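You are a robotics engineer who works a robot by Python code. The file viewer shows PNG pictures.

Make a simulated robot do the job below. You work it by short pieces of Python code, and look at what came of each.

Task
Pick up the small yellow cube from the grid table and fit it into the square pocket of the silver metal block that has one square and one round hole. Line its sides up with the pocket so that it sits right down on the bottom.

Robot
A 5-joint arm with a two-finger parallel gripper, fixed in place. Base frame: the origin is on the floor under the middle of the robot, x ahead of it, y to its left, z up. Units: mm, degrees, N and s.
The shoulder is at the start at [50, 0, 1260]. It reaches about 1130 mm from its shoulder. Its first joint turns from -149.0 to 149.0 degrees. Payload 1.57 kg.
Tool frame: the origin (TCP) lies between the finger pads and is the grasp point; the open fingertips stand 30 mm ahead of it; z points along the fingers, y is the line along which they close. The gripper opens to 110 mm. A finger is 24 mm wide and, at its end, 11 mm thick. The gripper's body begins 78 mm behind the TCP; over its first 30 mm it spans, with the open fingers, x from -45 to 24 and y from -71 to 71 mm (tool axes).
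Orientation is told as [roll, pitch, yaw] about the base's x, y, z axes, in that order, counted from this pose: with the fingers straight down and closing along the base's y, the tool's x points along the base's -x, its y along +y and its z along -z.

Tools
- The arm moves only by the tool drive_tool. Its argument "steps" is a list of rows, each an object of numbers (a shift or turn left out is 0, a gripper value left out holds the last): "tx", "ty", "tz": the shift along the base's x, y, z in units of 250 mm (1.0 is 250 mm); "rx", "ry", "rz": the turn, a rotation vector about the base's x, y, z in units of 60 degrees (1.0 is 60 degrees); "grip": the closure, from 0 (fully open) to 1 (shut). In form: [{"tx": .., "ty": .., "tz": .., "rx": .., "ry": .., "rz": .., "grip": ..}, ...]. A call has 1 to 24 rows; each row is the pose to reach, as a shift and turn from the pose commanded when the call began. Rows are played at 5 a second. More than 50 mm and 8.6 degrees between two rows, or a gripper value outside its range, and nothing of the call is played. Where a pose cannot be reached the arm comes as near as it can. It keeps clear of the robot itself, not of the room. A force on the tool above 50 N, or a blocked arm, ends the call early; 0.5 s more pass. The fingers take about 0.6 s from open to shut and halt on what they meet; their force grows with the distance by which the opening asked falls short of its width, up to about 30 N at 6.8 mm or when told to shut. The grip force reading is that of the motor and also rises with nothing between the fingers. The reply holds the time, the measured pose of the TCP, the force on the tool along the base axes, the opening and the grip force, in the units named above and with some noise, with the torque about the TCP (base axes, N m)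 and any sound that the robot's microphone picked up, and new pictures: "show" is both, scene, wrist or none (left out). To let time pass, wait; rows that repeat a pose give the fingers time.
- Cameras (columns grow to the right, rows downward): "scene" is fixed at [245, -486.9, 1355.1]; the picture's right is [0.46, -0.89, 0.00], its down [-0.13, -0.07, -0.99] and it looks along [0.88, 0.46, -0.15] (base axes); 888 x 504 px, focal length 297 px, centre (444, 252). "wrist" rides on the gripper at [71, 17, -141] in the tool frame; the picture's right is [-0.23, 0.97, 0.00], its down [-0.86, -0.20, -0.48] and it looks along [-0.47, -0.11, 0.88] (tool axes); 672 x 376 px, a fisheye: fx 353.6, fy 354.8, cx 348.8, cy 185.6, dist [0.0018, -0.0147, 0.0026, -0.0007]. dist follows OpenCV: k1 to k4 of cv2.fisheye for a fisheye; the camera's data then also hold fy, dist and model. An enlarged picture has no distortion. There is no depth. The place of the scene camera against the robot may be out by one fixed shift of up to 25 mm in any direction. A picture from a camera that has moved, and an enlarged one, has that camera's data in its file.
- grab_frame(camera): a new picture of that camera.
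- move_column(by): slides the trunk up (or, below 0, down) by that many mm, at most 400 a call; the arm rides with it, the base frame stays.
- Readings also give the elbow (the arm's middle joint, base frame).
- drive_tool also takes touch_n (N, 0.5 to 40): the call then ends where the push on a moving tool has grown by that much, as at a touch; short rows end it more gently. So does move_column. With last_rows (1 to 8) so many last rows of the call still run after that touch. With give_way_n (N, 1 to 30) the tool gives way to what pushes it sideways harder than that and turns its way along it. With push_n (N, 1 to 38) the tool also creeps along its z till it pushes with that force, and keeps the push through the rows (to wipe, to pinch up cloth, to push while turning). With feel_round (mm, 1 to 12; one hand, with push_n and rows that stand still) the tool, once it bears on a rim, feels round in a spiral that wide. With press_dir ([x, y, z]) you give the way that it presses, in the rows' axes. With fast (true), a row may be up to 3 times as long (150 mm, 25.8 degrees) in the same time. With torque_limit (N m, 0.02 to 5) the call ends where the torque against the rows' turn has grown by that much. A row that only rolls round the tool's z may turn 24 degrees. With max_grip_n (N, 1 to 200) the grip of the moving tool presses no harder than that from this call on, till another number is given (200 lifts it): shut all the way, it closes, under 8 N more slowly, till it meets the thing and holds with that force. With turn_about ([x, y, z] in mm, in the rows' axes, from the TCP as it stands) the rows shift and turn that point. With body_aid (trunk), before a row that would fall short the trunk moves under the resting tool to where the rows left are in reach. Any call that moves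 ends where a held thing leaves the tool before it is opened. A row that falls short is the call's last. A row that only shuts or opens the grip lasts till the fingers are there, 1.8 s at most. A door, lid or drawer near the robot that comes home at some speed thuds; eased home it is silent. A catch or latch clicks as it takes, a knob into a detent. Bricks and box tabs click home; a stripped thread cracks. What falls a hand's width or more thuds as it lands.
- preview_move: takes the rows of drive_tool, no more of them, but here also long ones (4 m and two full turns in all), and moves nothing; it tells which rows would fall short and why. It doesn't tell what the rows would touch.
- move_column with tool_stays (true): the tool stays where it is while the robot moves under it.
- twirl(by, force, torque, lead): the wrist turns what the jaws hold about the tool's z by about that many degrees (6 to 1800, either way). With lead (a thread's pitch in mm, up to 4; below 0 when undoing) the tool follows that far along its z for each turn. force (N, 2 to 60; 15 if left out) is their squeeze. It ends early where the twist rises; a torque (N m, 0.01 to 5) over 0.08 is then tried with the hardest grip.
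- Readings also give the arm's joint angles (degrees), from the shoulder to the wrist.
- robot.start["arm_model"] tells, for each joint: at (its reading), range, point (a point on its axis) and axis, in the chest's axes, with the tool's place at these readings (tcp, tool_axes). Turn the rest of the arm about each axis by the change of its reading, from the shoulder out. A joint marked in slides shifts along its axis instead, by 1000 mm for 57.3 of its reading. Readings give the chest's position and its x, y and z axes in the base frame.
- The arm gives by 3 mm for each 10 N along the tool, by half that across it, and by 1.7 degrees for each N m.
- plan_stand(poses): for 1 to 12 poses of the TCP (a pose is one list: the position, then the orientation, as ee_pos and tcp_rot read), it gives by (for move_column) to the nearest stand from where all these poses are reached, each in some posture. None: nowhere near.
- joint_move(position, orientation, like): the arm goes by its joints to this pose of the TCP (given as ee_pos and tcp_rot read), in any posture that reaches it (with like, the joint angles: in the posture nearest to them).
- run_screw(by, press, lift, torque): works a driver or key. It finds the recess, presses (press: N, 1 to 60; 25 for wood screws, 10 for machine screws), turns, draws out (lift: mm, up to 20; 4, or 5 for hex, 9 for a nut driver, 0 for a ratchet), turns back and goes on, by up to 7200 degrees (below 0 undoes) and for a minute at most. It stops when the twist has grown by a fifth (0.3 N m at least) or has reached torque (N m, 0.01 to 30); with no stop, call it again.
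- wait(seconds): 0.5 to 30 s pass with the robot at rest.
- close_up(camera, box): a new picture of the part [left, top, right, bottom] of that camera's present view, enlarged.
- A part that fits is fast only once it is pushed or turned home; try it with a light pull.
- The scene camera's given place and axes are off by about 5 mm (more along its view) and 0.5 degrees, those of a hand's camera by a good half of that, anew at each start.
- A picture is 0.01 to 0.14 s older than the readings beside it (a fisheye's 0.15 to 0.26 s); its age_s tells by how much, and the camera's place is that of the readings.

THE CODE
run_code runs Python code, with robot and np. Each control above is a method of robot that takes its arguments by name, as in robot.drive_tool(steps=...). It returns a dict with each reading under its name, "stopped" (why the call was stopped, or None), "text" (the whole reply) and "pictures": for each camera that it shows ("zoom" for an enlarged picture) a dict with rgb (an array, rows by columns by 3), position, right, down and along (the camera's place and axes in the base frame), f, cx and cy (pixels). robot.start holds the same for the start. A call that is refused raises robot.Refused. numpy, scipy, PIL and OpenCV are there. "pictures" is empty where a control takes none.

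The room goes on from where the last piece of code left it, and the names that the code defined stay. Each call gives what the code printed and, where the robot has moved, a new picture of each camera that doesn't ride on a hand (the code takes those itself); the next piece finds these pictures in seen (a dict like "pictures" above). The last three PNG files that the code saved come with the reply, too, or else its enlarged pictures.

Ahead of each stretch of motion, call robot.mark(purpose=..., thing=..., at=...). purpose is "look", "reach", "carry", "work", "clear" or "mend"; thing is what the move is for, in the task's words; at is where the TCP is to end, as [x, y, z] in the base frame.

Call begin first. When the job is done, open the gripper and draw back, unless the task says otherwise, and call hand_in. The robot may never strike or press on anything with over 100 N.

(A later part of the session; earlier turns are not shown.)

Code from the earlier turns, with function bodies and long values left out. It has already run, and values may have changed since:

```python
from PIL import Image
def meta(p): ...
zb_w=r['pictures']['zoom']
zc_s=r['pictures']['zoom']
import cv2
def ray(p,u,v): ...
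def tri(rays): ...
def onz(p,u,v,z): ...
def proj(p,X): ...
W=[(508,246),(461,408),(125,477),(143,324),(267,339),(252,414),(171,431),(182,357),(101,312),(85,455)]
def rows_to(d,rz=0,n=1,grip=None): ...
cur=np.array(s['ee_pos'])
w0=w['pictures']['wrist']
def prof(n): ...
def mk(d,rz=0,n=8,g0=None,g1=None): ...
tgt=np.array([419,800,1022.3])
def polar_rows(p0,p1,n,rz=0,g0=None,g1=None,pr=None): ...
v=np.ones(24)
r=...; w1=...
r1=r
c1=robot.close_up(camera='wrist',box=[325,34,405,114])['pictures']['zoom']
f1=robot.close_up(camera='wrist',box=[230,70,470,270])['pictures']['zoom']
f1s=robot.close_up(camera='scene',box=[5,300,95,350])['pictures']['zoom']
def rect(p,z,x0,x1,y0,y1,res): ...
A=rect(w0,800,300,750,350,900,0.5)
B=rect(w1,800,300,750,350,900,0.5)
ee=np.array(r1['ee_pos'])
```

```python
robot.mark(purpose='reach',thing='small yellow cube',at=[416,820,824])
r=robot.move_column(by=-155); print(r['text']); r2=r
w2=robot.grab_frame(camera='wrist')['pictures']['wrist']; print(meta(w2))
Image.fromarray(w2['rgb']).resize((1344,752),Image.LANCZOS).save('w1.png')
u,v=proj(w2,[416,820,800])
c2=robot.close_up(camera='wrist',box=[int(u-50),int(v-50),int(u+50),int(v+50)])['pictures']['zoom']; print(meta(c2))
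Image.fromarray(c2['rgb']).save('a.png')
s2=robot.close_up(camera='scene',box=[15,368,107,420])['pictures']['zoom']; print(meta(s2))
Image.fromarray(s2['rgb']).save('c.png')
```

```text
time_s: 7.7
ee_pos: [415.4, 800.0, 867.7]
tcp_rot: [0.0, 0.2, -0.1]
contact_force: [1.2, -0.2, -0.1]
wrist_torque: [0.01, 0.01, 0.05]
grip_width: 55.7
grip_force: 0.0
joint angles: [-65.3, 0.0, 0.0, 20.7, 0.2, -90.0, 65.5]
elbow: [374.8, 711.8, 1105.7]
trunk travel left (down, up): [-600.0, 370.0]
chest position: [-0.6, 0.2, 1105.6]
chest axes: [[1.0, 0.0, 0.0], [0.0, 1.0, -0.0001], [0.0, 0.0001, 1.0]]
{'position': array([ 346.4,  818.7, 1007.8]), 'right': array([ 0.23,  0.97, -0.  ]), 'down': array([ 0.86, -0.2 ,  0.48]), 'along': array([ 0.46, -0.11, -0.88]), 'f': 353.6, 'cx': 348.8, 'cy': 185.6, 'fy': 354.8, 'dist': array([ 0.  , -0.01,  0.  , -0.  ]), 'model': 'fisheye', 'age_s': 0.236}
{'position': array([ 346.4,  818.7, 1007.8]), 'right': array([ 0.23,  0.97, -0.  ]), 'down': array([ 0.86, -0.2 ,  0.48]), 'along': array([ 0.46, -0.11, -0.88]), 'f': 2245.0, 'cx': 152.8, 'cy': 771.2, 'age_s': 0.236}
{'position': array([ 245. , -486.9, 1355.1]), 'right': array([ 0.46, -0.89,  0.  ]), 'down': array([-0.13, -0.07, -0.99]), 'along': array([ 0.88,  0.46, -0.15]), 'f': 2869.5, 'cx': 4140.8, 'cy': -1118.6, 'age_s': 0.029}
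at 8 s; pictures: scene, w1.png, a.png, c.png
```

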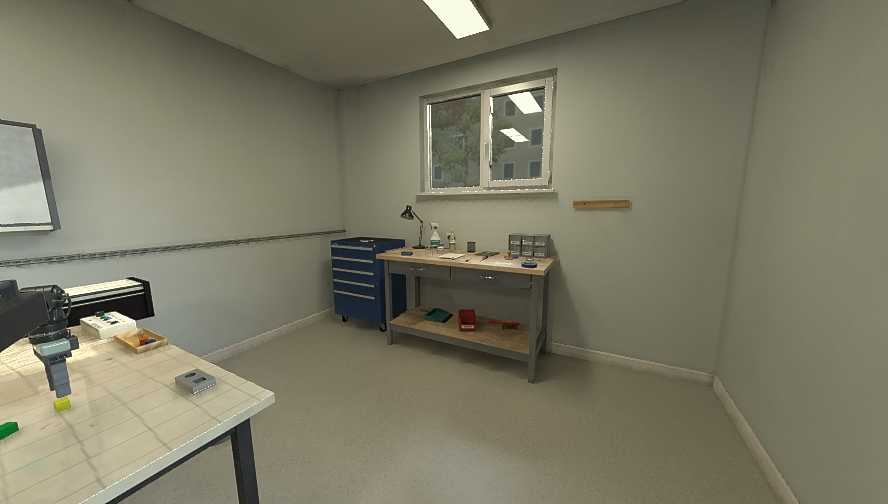

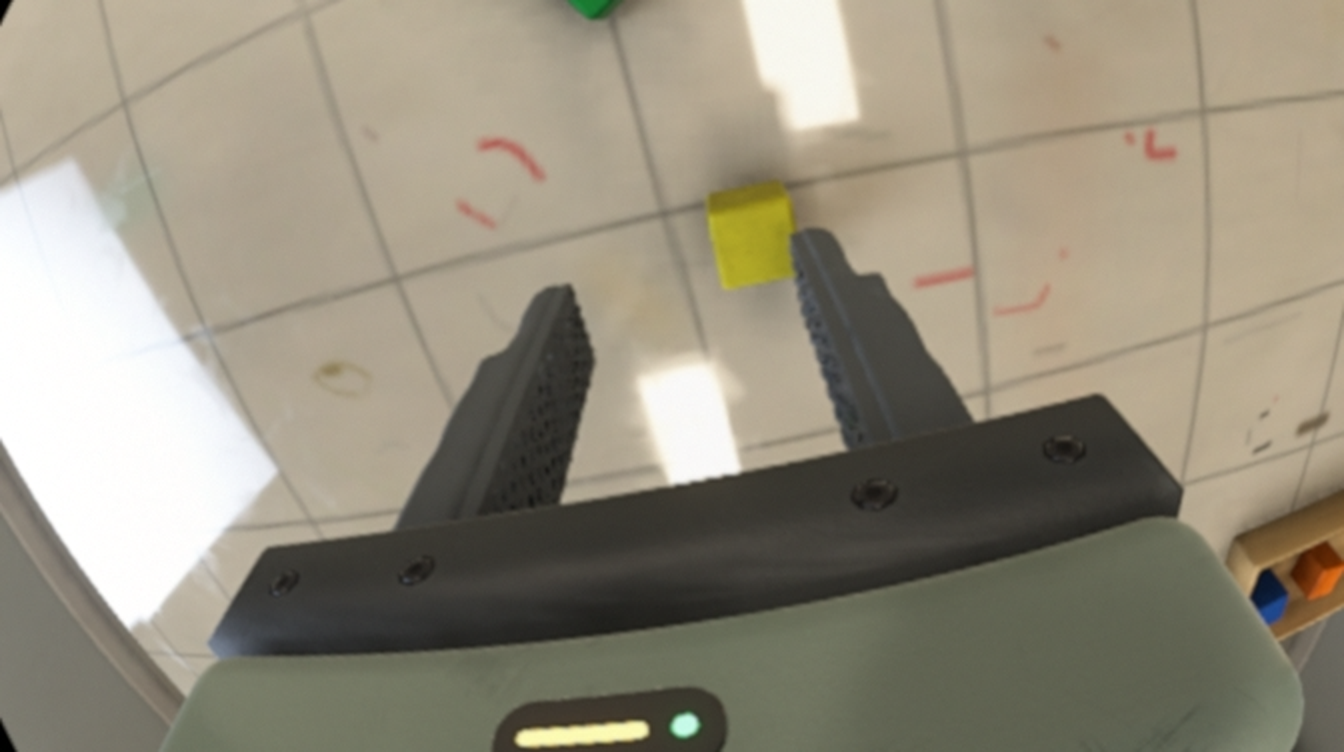

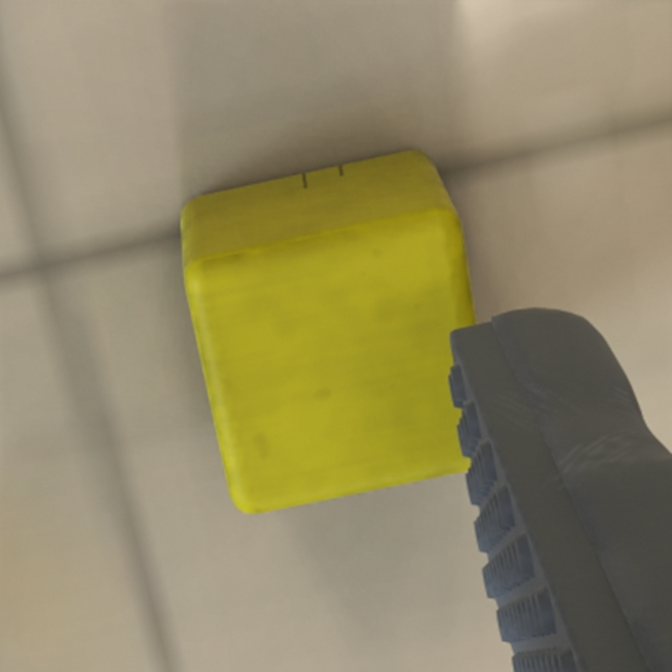

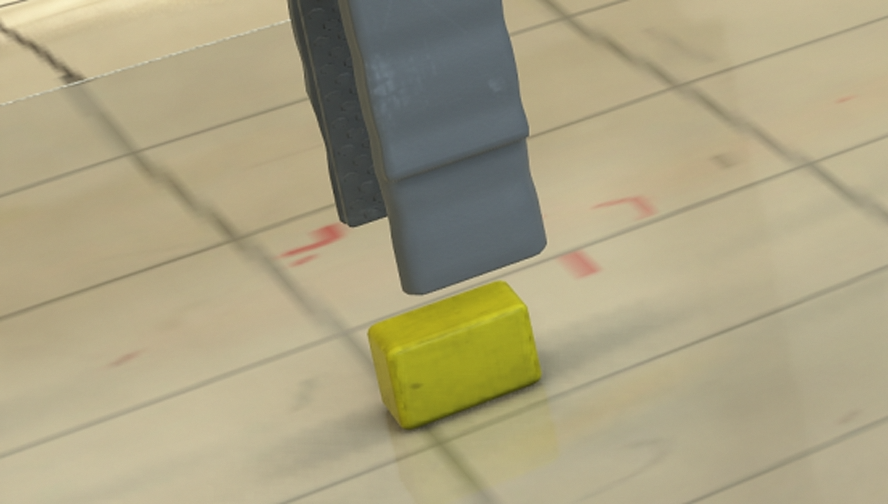

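```python
def quad(Q): return Q.mean(0),[ (round(float(np.linalg.norm(Q[(j+1)%4]-Q[j])),2), round(float(np.degrees(np.arctan2(*(Q[(j+1)%4]-Q[j])[[1,0]]))),1)) for j in range(4)]
for z in (800,803,806):
    print(z,quad(np.array([onz(c1,*uv,z) for uv in [(225,290),(409,248),(441,432),(264,473)]])))
    print(z,quad(np.array([onz(c2,*uv,z) for uv in [(183,264),(459,205),(496,465),(238,517)]])))
print(onz(c2,179,200,780),onz(c2,424,147,780))
print(tri([ray(c1,130,307),ray(c2,46,265)]))
# scene offset from finger
ee=np.array([416.3,800.5,867])
for sx in (-12,12):
    print(sx,proj(s2,ee+[sx,-27.85-11,-30]),proj(s2,ee+[sx,27.85,-30]))
def ony(p,u,v,y):
    o,d=ray(p,u,v); return o+d*(y-o[1])/d[1]
print('finger',ony(s2,405,299,800.5-38.85),ony(s2,549,251,800.5-38.85),ony(s2,350,227,800.5+27.85))
print('cube',[ony(zc_s,*uv,807.8) for uv in [(346,386),(574,302),(326,258),(549,178)]])
# block by wrist only
for z in (800,803,806):
    print(z,quad(np.array([onz(zb_w,*uv,z) for uv in W[:4]])));print(z,quad(np.array([onz(zb_w,*uv,z) for uv in W[4:8]])))
top=onz(zb_w,252,414,803)
for d in (16,18,20,22,24): print(d,proj(zb_w,top-[0,0,d]))
top=onz(zb_w,125,477,803)
for d in (18,20,22,24,26): print(d,proj(zb_w,top-[0,0,d]))
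```

```text
800 (array([416.83, 820.4 , 800.  ]), [(25.85, 89.1), (25.38, -0.8), (25.74, -90.3), (25.65, 179.5)])
800 (array([417.17, 820.75, 800.  ]), [(26.12, 89.0), (26.04, -1.5), (25.77, -91.0), (26.04, 179.2)])
803 (array([416.25, 820.39, 803.  ]), [(25.64, 89.1), (25.17, -0.8), (25.52, -90.3), (25.44, 179.5)])
803 (array([416.15, 820.72, 803.  ]), [(25.74, 89.0), (25.66, -1.5), (25.4, -91.0), (25.66, 179.2)])
806 (array([415.68, 820.38, 806.  ]), [(25.43, 89.1), (24.96, -0.8), (25.31, -90.3), (25.23, 179.5)])
806 (array([415.13, 820.69, 806.  ]), [(25.36, 89.0), (25.29, -1.5), (25.03, -91.0), (25.29, 179.2)])
[402.96 807.99 780.  ] [403.41 833.1  780.  ]
(array([406.02, 793.13, 780.94]), [np.float64(0.1768307352053243), np.float64(0.17683073520565332)])
-12 [396.72 342.15] [329.82 271.31]
12 [532.98 292.94] [462.8  225.66]
finger [407.06 761.65 848.39] [432.42 761.65 847.55] [409.16 828.35 848.02]
cube [array([408.02, 807.8 , 791.47]), array([433.61, 807.8 , 791.05]), array([408.82, 807.8 , 815.64]), array([433.71, 807.8 , 815.49])]
800 (array([650.42, 625.18, 800.  ]), [(59.77, 0.2), (119.44, -89.7), (60.79, -179.2), (120.0, 89.9)])
800 (array([650.54, 594.89, 800.  ]), [(28.92, -0.4), (28.75, -89.6), (29.11, -179.8), (29.07, 90.0)])
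803 (array([648.96, 622.64, 803.  ]), [(59.28, 0.2), (118.45, -89.7), (60.29, -179.2), (119.01, 89.9)])
803 (array([649.09, 592.59, 803.  ]), [(28.69, -0.4), (28.51, -89.6), (28.87, -179.8), (28.83, 90.0)])
806 (array([647.51, 620.1 , 806.  ]), [(58.79, 0.2), (117.47, -89.7), (59.79, -179.2), (118.02, 89.9)])
806 (array([647.63, 590.3 , 806.  ]), [(28.45, -0.4), (28.27, -89.6), (28.63, -179.8), (28.59, 90.0)])
16 [220.65 400.84]
18 [216.86 399.27]
20 [213.11 397.71]
22 [209.39 396.17]
24 [205.7  394.64]
18 [ 95.92 460.23]
20 [ 92.81 458.45]
22 [ 89.73 456.69]
24 [ 86.67 454.95]
26 [ 83.64 453.22]
at 8 s; pictures: none, as the robot has not moved
```

```python
robot.mark(purpose='reach',thing='small yellow cube',at=[416,820.5,829])
rr=mk([-0.3,20.5,0],-0.7,3)
pv=robot.preview_move(steps=rr); print(pv['text'])
r=robot.drive_tool(steps=rr); print(r['text'])
e=np.array(r['ee_pos'])
if abs(e[1]-820.5)<4 and abs(e[0]-416)<4:
    r=robot.move_column(by=-38.5); print(r['text'])
r3=r
c3=robot.close_up(camera='wrist',box=[270,80,430,220])['pictures']['zoom']; print(meta(c3))
Image.fromarray(c3['rgb']).save('a.png')
s3=robot.close_up(camera='scene',box=[35,388,91,420])['pictures']['zoom']; print(meta(s3))
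Image.fromarray(s3['rgb']).save('c.png')
```

```text
every row is in reach
time_s: 8.6
ee_pos: [417.7, 818.9, 867.5]
tcp_rot: [0.3, -0.2, -0.5]
contact_force: [0.2, 0.3, -0.2]
wrist_torque: [0.01, 0.02, 0.01]
grip_width: 55.7
grip_force: 0.0
joint angles: [-65.9, 0.0, 0.0, 21.5, -0.1, -89.8, 66.5]
elbow: [375.2, 727.8, 1105.0]
out of reach, approached as far as the arm can: row 3 (row 3: joint 2 at its end (1 is at the shoulder); short by 4.0 mm and 0.0 degrees)
joints allow a turn about the tool's z of: [100.0, -230.0]
trunk travel left (down, up): [-600.0, 370.0]
chest position: [-0.6, 0.2, 1105.6]
chest axes: [[1.0, 0.0, 0.0], [0.0, 1.0, -0.0001], [0.0, 0.0001, 1.0]]
time_s: 9.7
ee_pos: [416.9, 817.6, 828.4]
tcp_rot: [0.3, -0.1, -0.5]
contact_force: [0.1, 0.1, 1.5]
wrist_torque: [0.0, -0.01, 0.0]
grip_width: 55.7
grip_force: 0.1
joint angles: [-65.9, 0.0, 0.0, 21.5, -0.1, -89.8, 66.5]
elbow: [376.4, 725.7, 1068.8]
trunk travel left (down, up): [-561.0, 409.0]
chest position: [-0.7, 1.2, 1066.4]
chest axes: [[1.0, 0.0, 0.0], [0.0, 1.0, -0.0001], [0.0, 0.0001, 1.0]]
{'position': array([346. , 834.9, 969.6]), 'right': array([0.24, 0.97, 0.  ]), 'down': array([ 0.85, -0.21,  0.48]), 'along': array([ 0.47, -0.11, -0.88]), 'f': 1415.0, 'cx': 330.5, 'cy': 486.6, 'age_s': 0.228}
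{'position': array([ 245. , -486.9, 1355.1]), 'right': array([ 0.46, -0.89,  0.  ]), 'down': array([-0.13, -0.07, -0.99]), 'along': array([ 0.88,  0.46, -0.15]), 'f': 4682.3, 'cx': 6444.8, 'cy': -2142.0, 'age_s': 0.02}
at 10 s; pictures: scene, a.png, c.png
```

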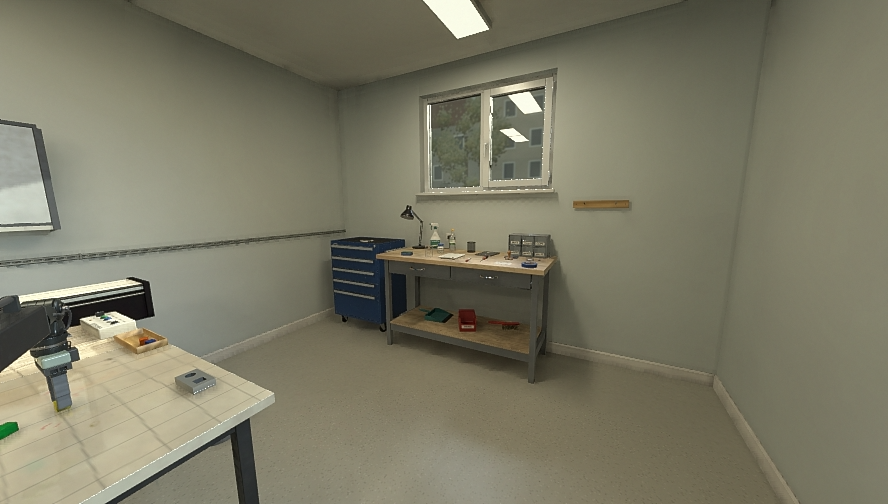

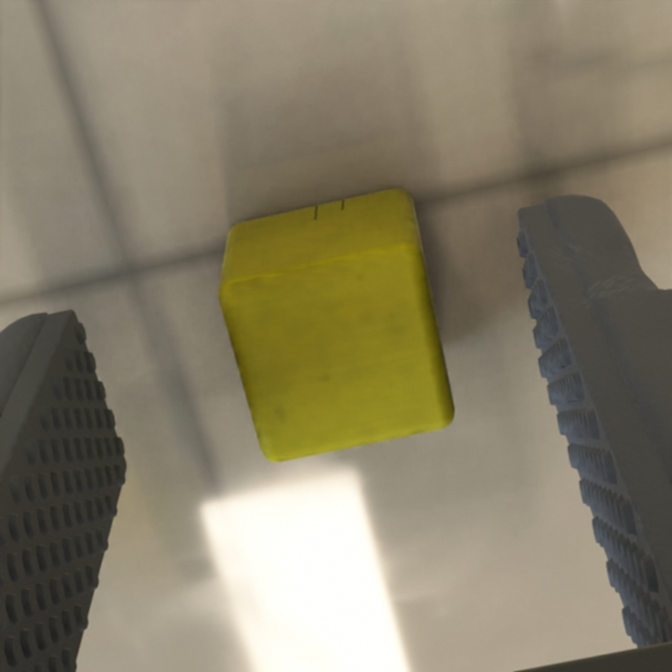

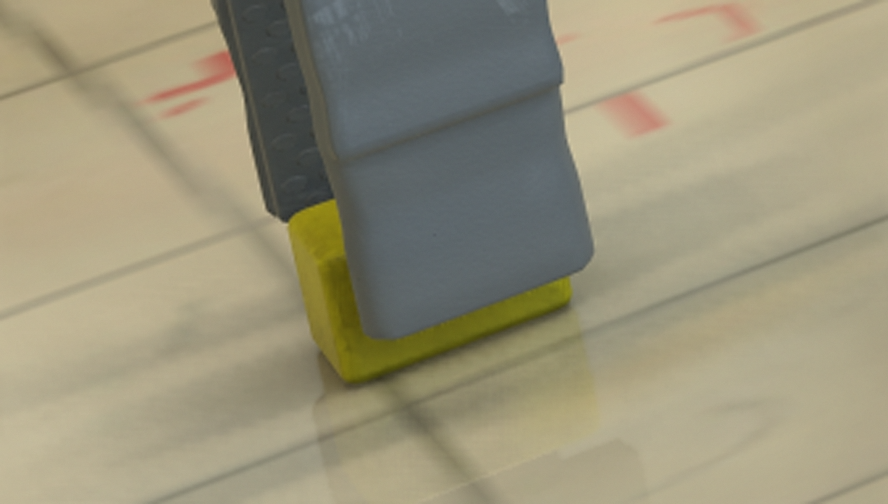

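```python
print('finger',ony(s3,372,344,817.7-38.85),ony(s3,597,265,817.7-38.85),ony(s3,284,224,817.7+27.85))
print(quad(np.array([onz(c3,*uv,805) for uv in [(217,286),(421,241),(458,425),(267,466)]])))
robot.mark(purpose='reach',thing='small yellow cube',at=[417,818,829])
r=robot.drive_tool(steps=[dict(grip=1.0)],max_grip_n=15); print(r['text'])
r4=r
c4=robot.close_up(camera='wrist',box=[270,80,430,220])['pictures']['zoom']; print(meta(c4))
Image.fromarray(c4['rgb']).save('a.png')
s4=robot.close_up(camera='scene',box=[35,388,91,420])['pictures']['zoom']; print(meta(s4))
Image.fromarray(s4['rgb']).save('c.png')
```

```text
finger [407.86 778.85 809.71] [432.61 778.85 808.76] [410.02 845.55 808.89]
(array([415.91, 819.5 , 805.  ]), [(25.58, 89.1), (25.44, -1.2), (25.58, -90.3), (25.68, 178.8)])
time_s: 11.4
ee_pos: [416.9, 817.6, 828.5]
tcp_rot: [0.3, -0.2, -0.5]
contact_force: [-0.5, 0.6, 1.0]
mean force: [0.14, -0.17, 0.2]
wrist_torque: [-0.01, 0.0, -0.01]
grip_width: 25.2
grip_force: 11.9
joint angles: [-65.9, 0.0, 0.0, 21.5, -0.1, -89.8, 66.5]
elbow: [376.4, 725.7, 1068.8]
joints allow a turn about the tool's z of: [100.0, -230.0]
trunk travel left (down, up): [-561.0, 409.0]
chest position: [-0.7, 1.1, 1066.5]
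chest axes: [[1.0, 0.0, 0.0], [0.0, 1.0, 0.0], [0.0, 0.0, 1.0]]
{'position': array([346. , 835. , 969.7]), 'right': array([0.24, 0.97, 0.  ]), 'down': array([ 0.85, -0.21,  0.48]), 'along': array([ 0.47, -0.11, -0.88]), 'f': 1415.0, 'cx': 330.5, 'cy': 486.6, 'age_s': 0.246}
{'position': array([ 245. , -486.9, 1355.1]), 'right': array([ 0.46, -0.89,  0.  ]), 'down': array([-0.13, -0.07, -0.99]), 'along': array([ 0.88,  0.46, -0.15]), 'f': 4682.3, 'cx': 6444.8, 'cy': -2142.0, 'age_s': 0.038}
at 11 s; pictures: scene, a.png, c.png
```

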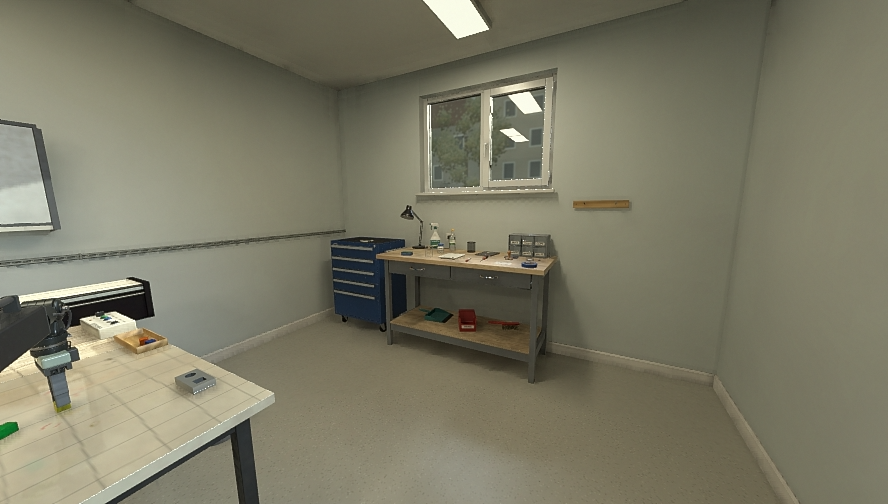

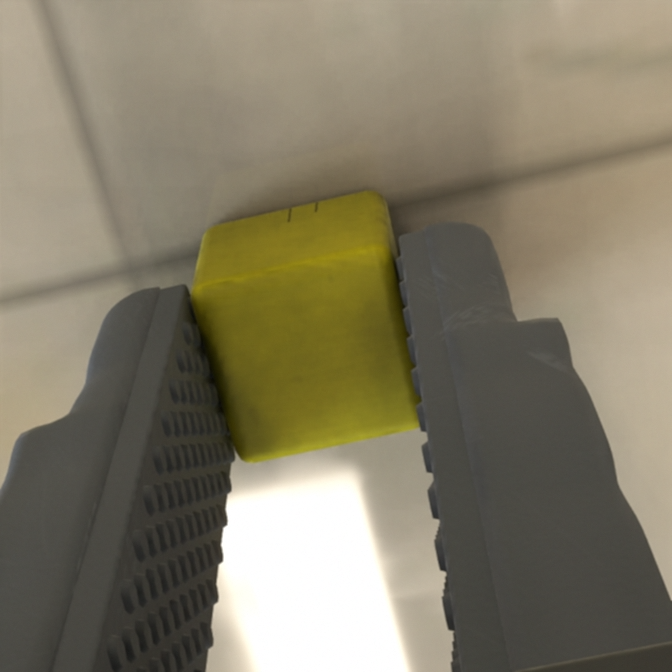

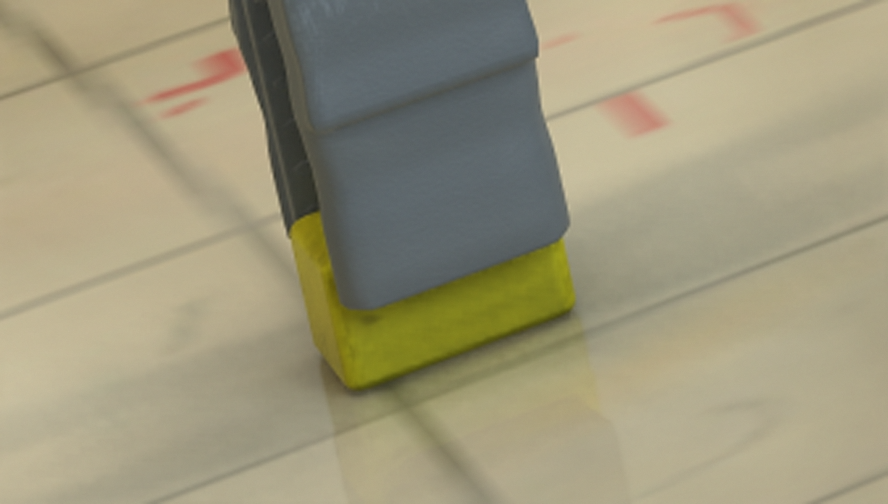

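```python
robot.mark(purpose='carry',thing='small yellow cube',at=[648.6,592,835])
r=robot.move_column(by=52); print(r['text'])
if r['grip_width']>22 and r['stopped'] is None:
    e=np.array([417.3,818.0,0]); t=np.array([648.6,592,0])
    rr=polar_rows(e,t,14,0.6)
    pv=robot.preview_move(steps=rr); print(pv['text'])
    if 'every row' in pv['text']:
        r=robot.drive_tool(steps=rr); print(r['text'])
r5=r
w5=robot.grab_frame(camera='wrist')['pictures']['wrist']
Image.fromarray(w5['rgb']).resize((1344,752),Image.LANCZOS).save('w1.png')
c5=robot.close_up(camera='wrist',box=[270,80,430,220])['pictures']['zoom']; print(meta(c5))
Image.fromarray(c5['rgb']).save('a.png')
s5=robot.close_up(camera='scene',box=[155,350,235,400])['pictures']['zoom']; print(meta(s5))
Image.fromarray(s5['rgb']).save('c.png')
```

```text
time_s: 12.4
ee_pos: [417.1, 818.4, 881.7]
tcp_rot: [0.3, -0.2, -0.5]
contact_force: [-0.3, 0.5, -0.4]
wrist_torque: [-0.01, -0.02, -0.01]
grip_width: 25.2
grip_force: 14.8
joint angles: [-65.9, 0.0, 0.0, 21.6, -0.1, -89.8, 66.5]
elbow: [377.9, 727.8, 1117.2]
trunk travel left (down, up): [-613.0, 357.0]
chest position: [0.5, -0.4, 1120.2]
chest axes: [[1.0, 0.0, 0.0001], [0.0, 1.0, 0.0001], [-0.0001, -0.0001, 1.0]]
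every row is in reach
time_s: 15.8
ee_pos: [647.9, 592.2, 880.9]
tcp_rot: [0.1, -0.1, -0.2]
contact_force: [0.4, -0.7, 0.4]
wrist_torque: [0.01, 0.0, -0.01]
grip_width: 25.2
grip_force: 15.1
joint angles: [-44.7, 0.0, 0.0, 18.4, -0.1, -89.8, 44.8]
elbow: [573.1, 522.3, 1118.6]
joints allow a turn about the tool's z of: [120.0, -210.0]
trunk travel left (down, up): [-613.0, 357.0]
chest position: [-0.1, 0.8, 1118.6]
chest axes: [[1.0, 0.0, -0.0001], [0.0, 1.0, -0.0001], [0.0001, 0.0001, 1.0]]
{'position': array([ 577.1,  609. , 1019.7]), 'right': array([0.23, 0.97, 0.  ]), 'down': array([ 0.85, -0.2 ,  0.48]), 'along': array([ 0.47, -0.11, -0.88]), 'f': 1415.0, 'cx': 330.5, 'cy': 486.6, 'age_s': 0.246}
{'position': array([ 245. , -486.9, 1355.1]), 'right': array([ 0.46, -0.89,  0.  ]), 'down': array([-0.13, -0.07, -0.99]), 'along': array([ 0.88,  0.46, -0.15]), 'f': 2996.7, 'cx': 2953.9, 'cy': -987.8, 'age_s': 0.038}
at 16 s; pictures: scene, w1.png, a.png, c.png
```

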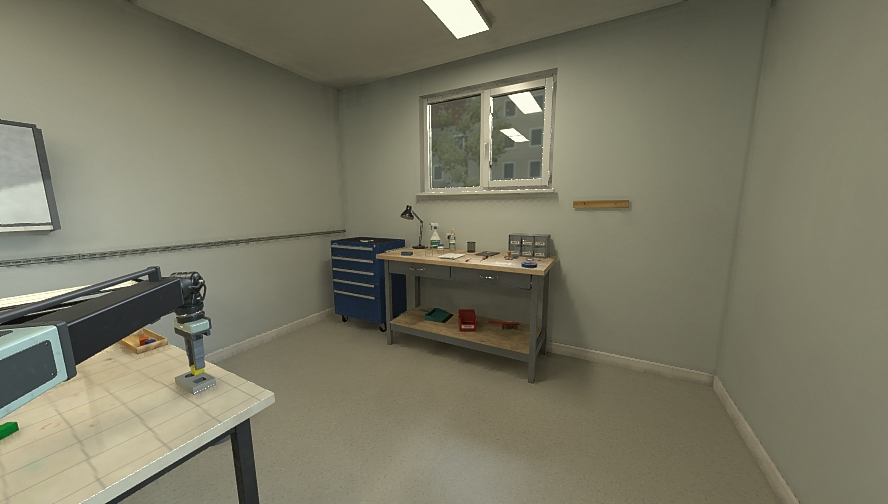

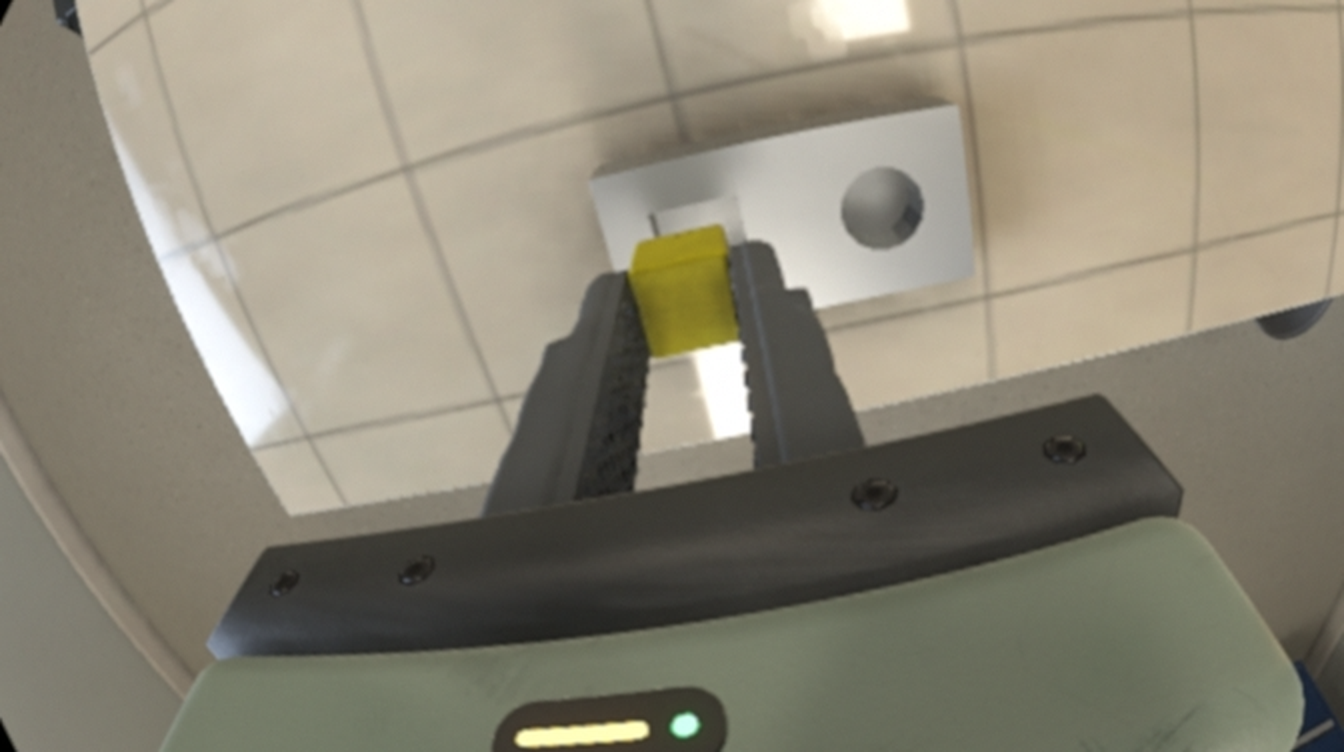

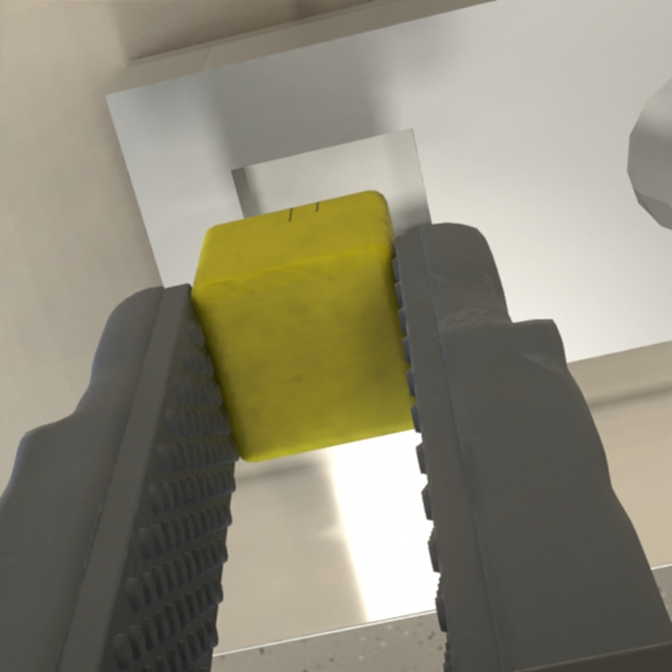

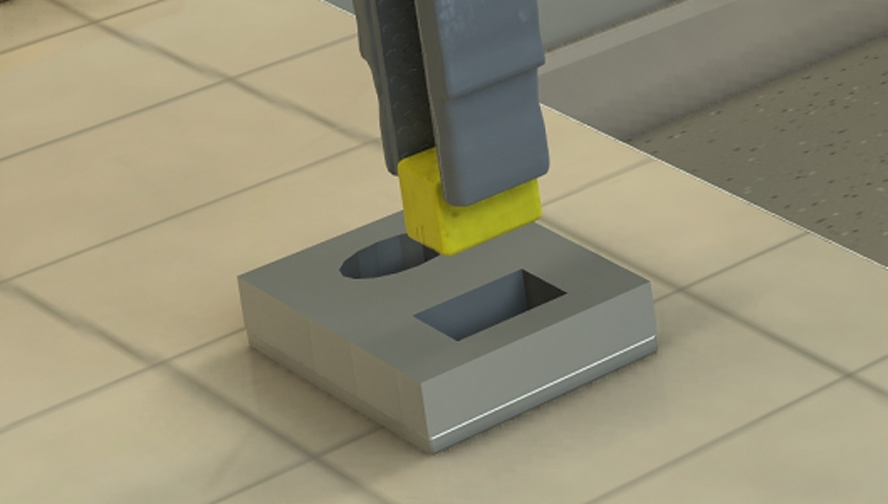

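```python
for z in (802,804,806):
    a,b=onz(c5,231,170,z),onz(c5,413,128,z); c,d=onz(c5,105,95,z),onz(c5,497,0,z)
    far=onz(c5,620,351.5,z)
    wd=np.linalg.norm(b-a)
    print(z,a,b,wd,np.degrees(np.arctan2(*(b-a)[[1,0]])),np.degrees(np.arctan2(*(d-c)[[1,0]])),'centre',(a+b)/2+[wd/2,0,0],'block',c,far)
zc=c5['position'][2]-(969.7-805)
Q=np.array([onz(c5,*uv,zc) for uv in [(188,289),(395,243),(432,427),(238,466)]]); print(quad(Q))
a,b=onz(c5,203,227,zc-25),onz(c5,383,187,zc-25); print(a,b,(a+b)/2+[12.5,0,0])
# scene: pocket corners on its own plane, cube's bottom corners 28 mm higher
zs=815.5
Qp=np.array([onz(s5,*uv,zs) for uv in [(413,316),(523,269),(567,293),(457,340)]]);print(quad(Qp),Qp)
for h in (27,28,29):
    print(h,[onz(s5,*uv,zs+h) for uv in [(406,236),(543,215),(447,257)]])
```

```text
802 [635.17 579.56 802.  ] [635.24 608.58 802.  ] 29.021813504745953 89.85357415964302 90.02176104661122 centre [649.72 594.07 802.  ] block [619.55 563.91 802.  ] [679.76 634.67 802.  ]
804 [634.63 579.83 804.  ] [634.71 608.58 804.  ] 28.755191423857195 89.85357415964303 90.02176104661126 centre [649.05 594.2  804.  ] block [619.16 564.33 804.  ] [678.82 634.44 804.  ]
806 [634.1 580.1 806. ] [634.17 608.59 806.  ] 28.488569342968326 89.85357415964306 90.0217610466113 centre [648.38 594.34 806.  ] block [618.77 564.74 806.  ] [677.87 634.2  806.  ]
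(array([646.95, 590.47, 855.  ]), [(26.08, 89.9), (25.48, -1.1), (26.0, -90.5), (25.3, 179.1)])
[634.58 577.45 830.  ] [634.76 603.   830.  ] [647.17 590.22 830.  ]
(array([652.04, 592.98, 815.5 ]), [(28.99, 0.0), (27.83, -90.9), (28.6, 178.6), (27.1, 90.0)]) [[637.66 606.71 815.5 ]
 [666.65 606.71 815.5 ]
 [666.23 578.89 815.5 ]
 [637.64 579.61 815.5 ]]
27 [array([638.04, 604.98, 842.5 ]), array([663.72, 581.39, 842.5 ]), array([638.13, 580.04, 842.5 ])]
28 [array([637.27, 602.85, 843.5 ]), array([662.9, 579.3, 843.5]), array([637.36, 577.96, 843.5 ])]
29 [array([636.51, 600.72, 844.5 ]), array([662.08, 577.22, 844.5 ]), array([636.6 , 575.88, 844.5 ])]
at 16 s; pictures: none, as the robot has not moved
```

```python
robot.mark(purpose='carry',thing='small yellow cube',at=[650,595.5,835])
r=robot.drive_tool(steps=mk([2.2,3.8,0],0.3,2)); print(r['text'])
c6=robot.close_up(camera='wrist',box=[270,80,430,220])['pictures']['zoom']; print(meta(c6))
r=robot.move_column(by=-20,touch_n=4); print(r['text'])
c7=robot.close_up(camera='wrist',box=[270,80,430,220])['pictures']['zoom']; print(meta(c7))
Image.fromarray(c7['rgb']).save('a.png')
s7=robot.close_up(camera='scene',box=[172,364,224,394])['pictures']['zoom']; print(meta(s7))
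Image.fromarray(s7['rgb']).save('c.png')
```

```text
time_s: 16.6
ee_pos: [649.4, 595.4, 879.8]
tcp_rot: [0.0, -0.2, 0.3]
contact_force: [0.1, -0.4, -0.4]
wrist_torque: [0.04, 0.02, -0.01]
grip_width: 25.2
grip_force: 14.5
joint angles: [-44.9, 0.0, 0.0, 18.6, -0.1, -89.9, 44.5]
elbow: [581.6, 526.1, 1118.2]
joints allow a turn about the tool's z of: [120.0, -210.0]
trunk travel left (down, up): [-613.0, 357.0]
chest position: [-0.1, 0.8, 1118.6]
chest axes: [[1.0, 0.0, -0.0001], [0.0, 1.0, -0.0001], [0.0001, 0.0001, 1.0]]
{'position': array([ 577.1,  612. , 1020.4]), 'right': array([0.22, 0.98, 0.  ]), 'down': array([ 0.86, -0.19,  0.48]), 'along': array([ 0.47, -0.1 , -0.88]), 'f': 1415.0, 'cx': 330.5, 'cy': 486.6, 'age_s': 0.246}
time_s: 18.5
ee_pos: [648.4, 596.1, 859.9]
tcp_rot: [0.0, -0.2, 0.3]
contact_force: [-0.6, -0.1, -0.1]
wrist_torque: [-0.01, -0.03, -0.03]
grip_width: 25.2
grip_force: 14.6
joint angles: [-44.9, 0.0, 0.0, 18.6, -0.1, -89.9, 44.5]
elbow: [580.6, 523.6, 1100.4]
trunk travel left (down, up): [-593.0, 377.0]
chest position: [0.2, -0.1, 1098.7]
chest axes: [[1.0, 0.0, -0.0001], [0.0, 1.0, -0.0001], [0.0001, 0.0001, 1.0]]
{'position': array([ 578.4,  612.9, 1000.5]), 'right': array([ 0.22,  0.98, -0.  ]), 'down': array([ 0.86, -0.19,  0.48]), 'along': array([ 0.47, -0.11, -0.88]), 'f': 1415.0, 'cx': 330.5, 'cy': 486.6, 'age_s': 0.248}
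{'position': array([ 245. , -486.9, 1355.1]), 'right': array([ 0.46, -0.89,  0.  ]), 'down': array([-0.13, -0.07, -0.99]), 'along': array([ 0.88,  0.46, -0.15]), 'f': 4756.6, 'cx': 4380.0, 'cy': -1780.0, 'age_s': 0.04}
at 18 s; pictures: scene, a.png, c.png
```

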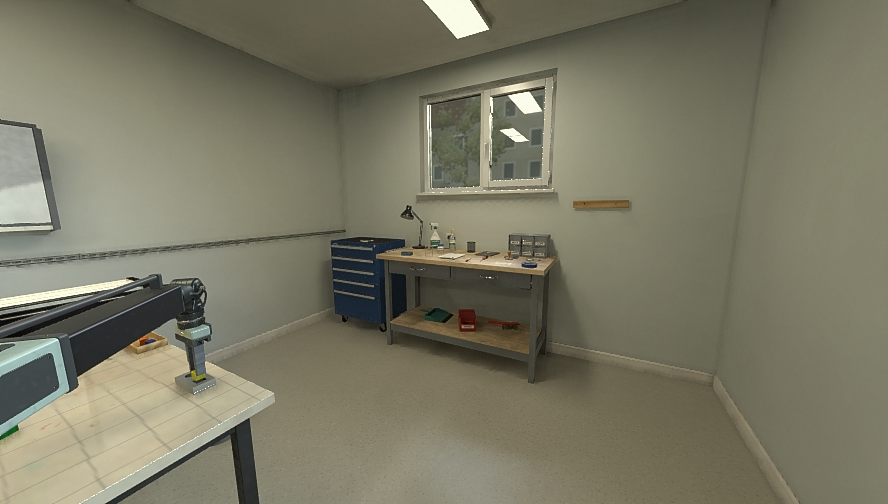

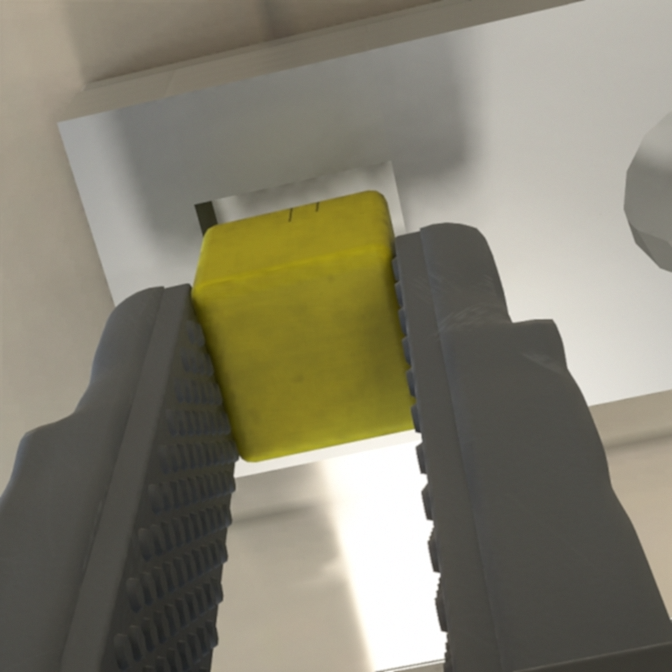

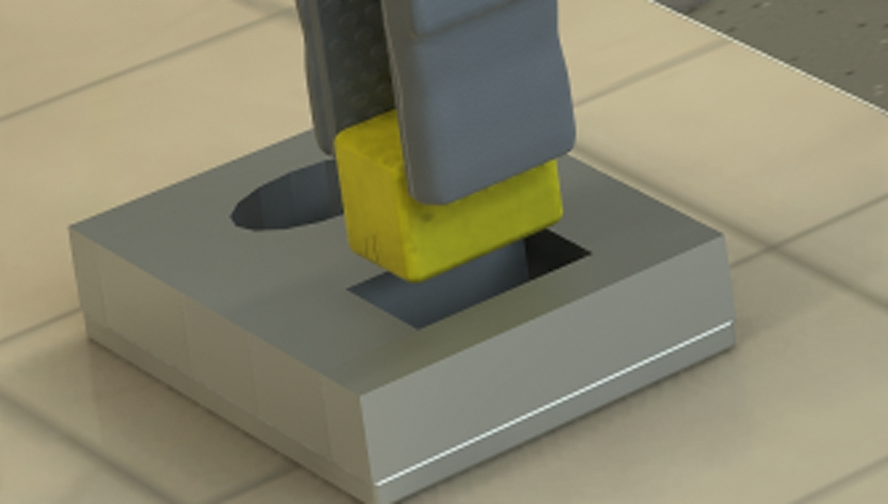

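```python
for z in (803,804,805):
    a,b=onz(c7,194,204,z),onz(c7,391,160,z)
    wd=np.linalg.norm(b-a)
    print(z,a,b,wd,np.degrees(np.arctan2(*(b-a)[[1,0]])),'centre',(a+b)/2+[wd/2,0,0])
zc=c7['position'][2]-(969.7-805)
Q=np.array([onz(c7,*uv,zc) for uv in [(188,289),(395,243),(432,427),(238,466)]]); print(quad(Q))
a,b=onz(c7,203,227,zc-25),onz(c7,383,187,zc-25); print(a,b,(a+b)/2+[12.5,0,0])
Qp=np.array([onz(s7,*uv,zs) for uv in [(347,290),(592,253),(418,329)]]);print(Qp)
for h in (6,7,8):
    print(h,[onz(s7,*uv,zs+h) for uv in [(350,251),(567,217),(412,285)]])
```

```text
803 [634.52 580.09 803.  ] [634.5  608.94 803.  ] 28.84624279764703 90.04262932930023 centre [648.93 594.52 803.  ]
804 [634.24 580.26 804.  ] [634.21 608.96 804.  ] 28.70018587208931 90.04262932930021 centre [648.58 594.61 804.  ]
805 [633.95 580.42 805.  ] [633.93 608.98 805.  ] 28.55412894653159 90.04262932930044 centre [648.22 594.7  805.  ]
(array([648.03, 594.87, 835.8 ]), [(26.07, 90.3), (25.44, -0.6), (25.98, -90.0), (25.27, 179.6)])
[635.75 581.73 810.8 ] [635.71 607.27 810.8 ] [648.23 594.5  810.8 ]
[[637.58 606.48 815.5 ]
 [666.29 578.76 815.5 ]
 [637.52 578.84 815.5 ]]
6 [array([640.  , 609.61, 821.5 ]), array([665.76, 585.71, 821.5 ]), array([639.87, 585.21, 821.5 ])]
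7 [array([639.26, 607.56, 822.5 ]), array([664.98, 583.7 , 822.5 ]), array([639.13, 583.2 , 822.5 ])]
8 [array([638.52, 605.5 , 823.5 ]), array([664.19, 581.69, 823.5 ]), array([638.39, 581.19, 823.5 ])]
at 18 s; pictures: none, as the robot has not moved
```

```python
robot.mark(purpose='carry',thing='small yellow cube',at=[649,595.5,834])
r=robot.move_column(by=-27,touch_n=3); print(r['text'])
c8=robot.close_up(camera='wrist',box=[270,80,430,220])['pictures']['zoom']; print(meta(c8))
Image.fromarray(c8['rgb']).save('a.png')
s8=robot.close_up(camera='scene',box=[172,364,224,394])['pictures']['zoom']
Image.fromarray(s8['rgb']).save('c.png')
```

```text
time_s: 20.9
ee_pos: [649.3, 596.2, 834.8]
tcp_rot: [0.1, -0.3, 0.3]
contact_force: [0.1, -0.3, 4.1]
wrist_torque: [0.01, -0.04, 0.03]
grip_width: 25.2
grip_force: 14.4
joint angles: [-44.9, 0.0, 0.0, 18.6, -0.1, -89.8, 44.5]
elbow: [579.7, 528.3, 1071.1]
trunk travel left (down, up): [-568.0, 402.0]
chest position: [-0.0, -0.3, 1072.6]
chest axes: [[1.0, 0.0, 0.0002], [0.0, 1.0, 0.0001], [-0.0002, -0.0001, 1.0]]
stopped: the force on the tool changed by as much as was asked; the commanded pose is now the measured one
{'position': array([578.1, 613.7, 975.1]), 'right': array([0.22, 0.98, 0.  ]), 'down': array([ 0.85, -0.19,  0.48]), 'along': array([ 0.47, -0.1 , -0.88]), 'f': 1415.0, 'cx': 330.5, 'cy': 486.6, 'age_s': 0.23}
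at 21 s; pictures: scene, a.png, c.png
```

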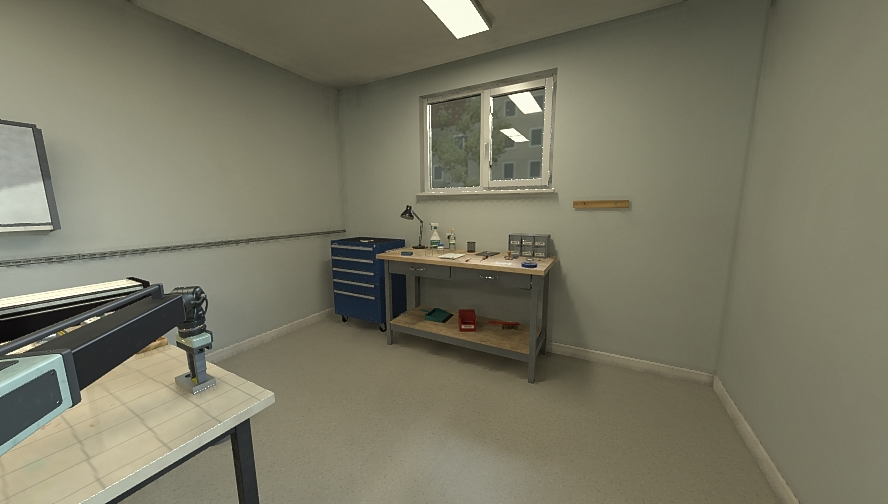

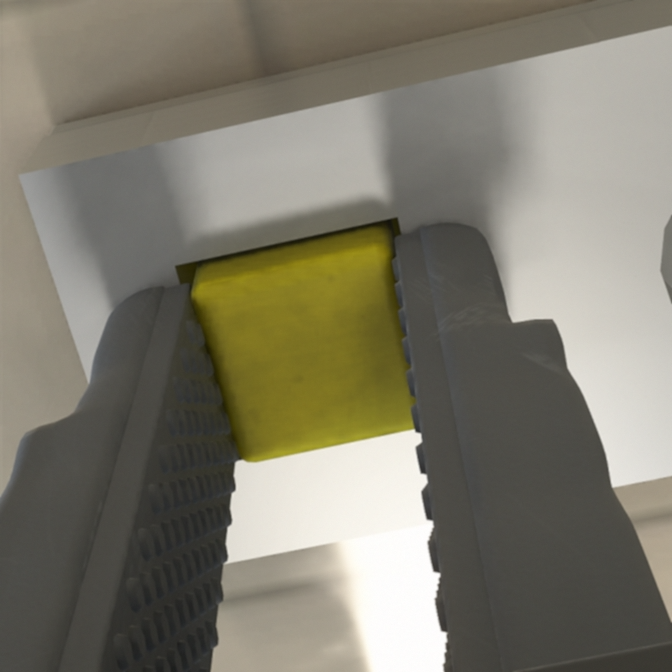

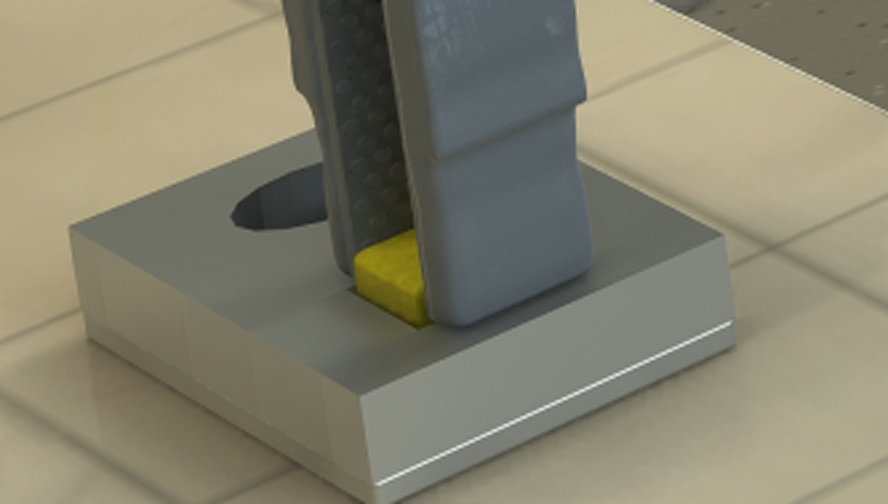

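```python
robot.mark(purpose='clear',thing='small yellow cube',at=[649,596,955])
r=robot.drive_tool(steps=[dict(grip=0.58)]); print(r['text'])
if r['grip_width']>35:
    r=robot.move_column(by=120); print(r['text'])
w9=robot.grab_frame(camera='wrist')['pictures']['wrist']
u,v=proj(w9,[648.6,594.6,806])
c9=robot.close_up(camera='wrist',box=[int(u-45),int(v-45),int(u+45),int(v+45)])['pictures']['zoom']; print(meta(c9))
Image.fromarray(c9['rgb']).save('a.png')
s9=robot.close_up(camera='scene',box=[172,364,224,394])['pictures']['zoom']
Image.fromarray(s9['rgb']).save('c.png')
```

```text
time_s: 22.1
ee_pos: [649.3, 596.2, 834.5]
tcp_rot: [0.0, -0.3, 0.3]
contact_force: [-0.4, -0.6, 0.3]
mean force: [0.37, -0.04, 2.12]
wrist_torque: [0.03, -0.01, -0.01]
grip_width: 45.8
grip_force: 0.2
joint angles: [-44.9, 0.0, 0.0, 18.6, -0.1, -89.8, 44.5]
elbow: [579.7, 528.3, 1071.1]
joints allow a turn about the tool's z of: [120.0, -210.0]
trunk travel left (down, up): [-567.0, 403.0]
chest position: [0.3, -0.1, 1072.6]
chest axes: [[1.0, 0.0, -0.0001], [0.0, 1.0, -0.0001], [0.0001, 0.0001, 1.0]]
time_s: 24.0
ee_pos: [649.5, 597.1, 953.4]
tcp_rot: [0.0, -0.3, 0.3]
contact_force: [-1.0, -0.2, -0.2]
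wrist_torque: [0.02, 0.0, -0.02]
grip_width: 45.8
grip_force: 0.1
joint angles: [-44.9, 0.0, 0.0, 18.6, -0.1, -89.8, 44.5]
elbow: [578.0, 523.9, 1192.9]
trunk travel left (down, up): [-687.0, 283.0]
chest position: [1.1, -0.2, 1191.9]
chest axes: [[1.0, 0.0, -0.0001], [0.0, 1.0, -0.0001], [0.0001, 0.0001, 1.0]]
{'position': array([ 578. ,  612.9, 1094.6]), 'right': array([0.22, 0.98, 0.  ]), 'down': array([ 0.86, -0.19,  0.48]), 'along': array([ 0.47, -0.11, -0.88]), 'f': 2437.8, 'cx': 363.6, 'cy': 986.6, 'age_s': 0.225}
at 24 s; pictures: scene, a.png, c.png
```

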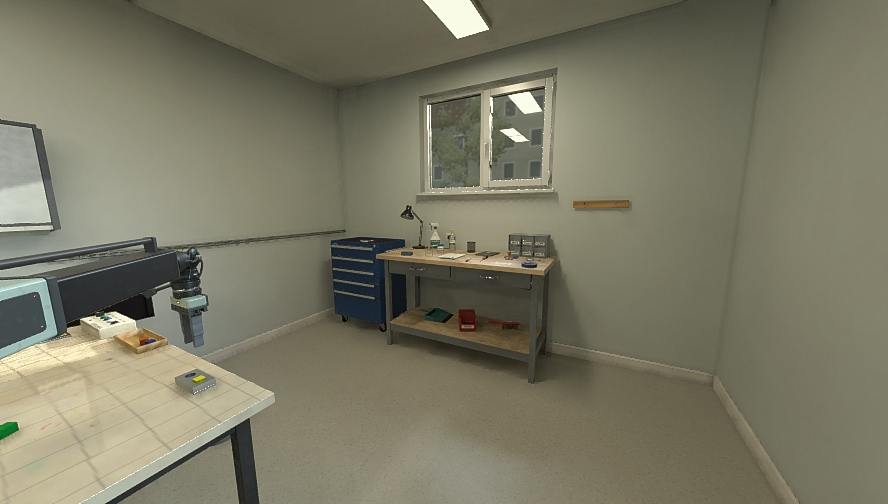

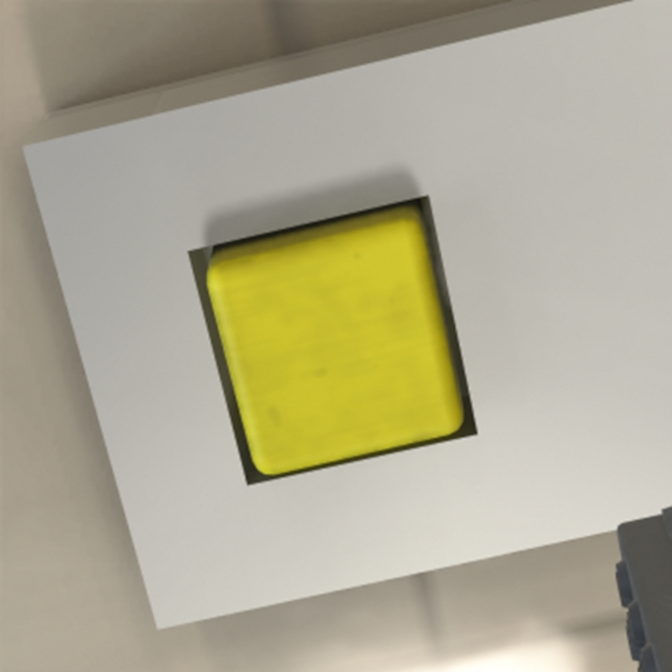

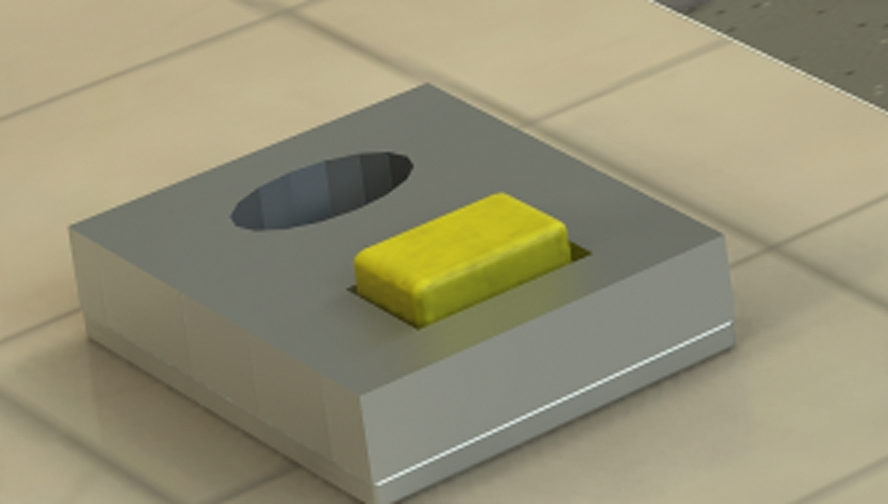

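Request:
hand_in()

```text
Handed in.
```

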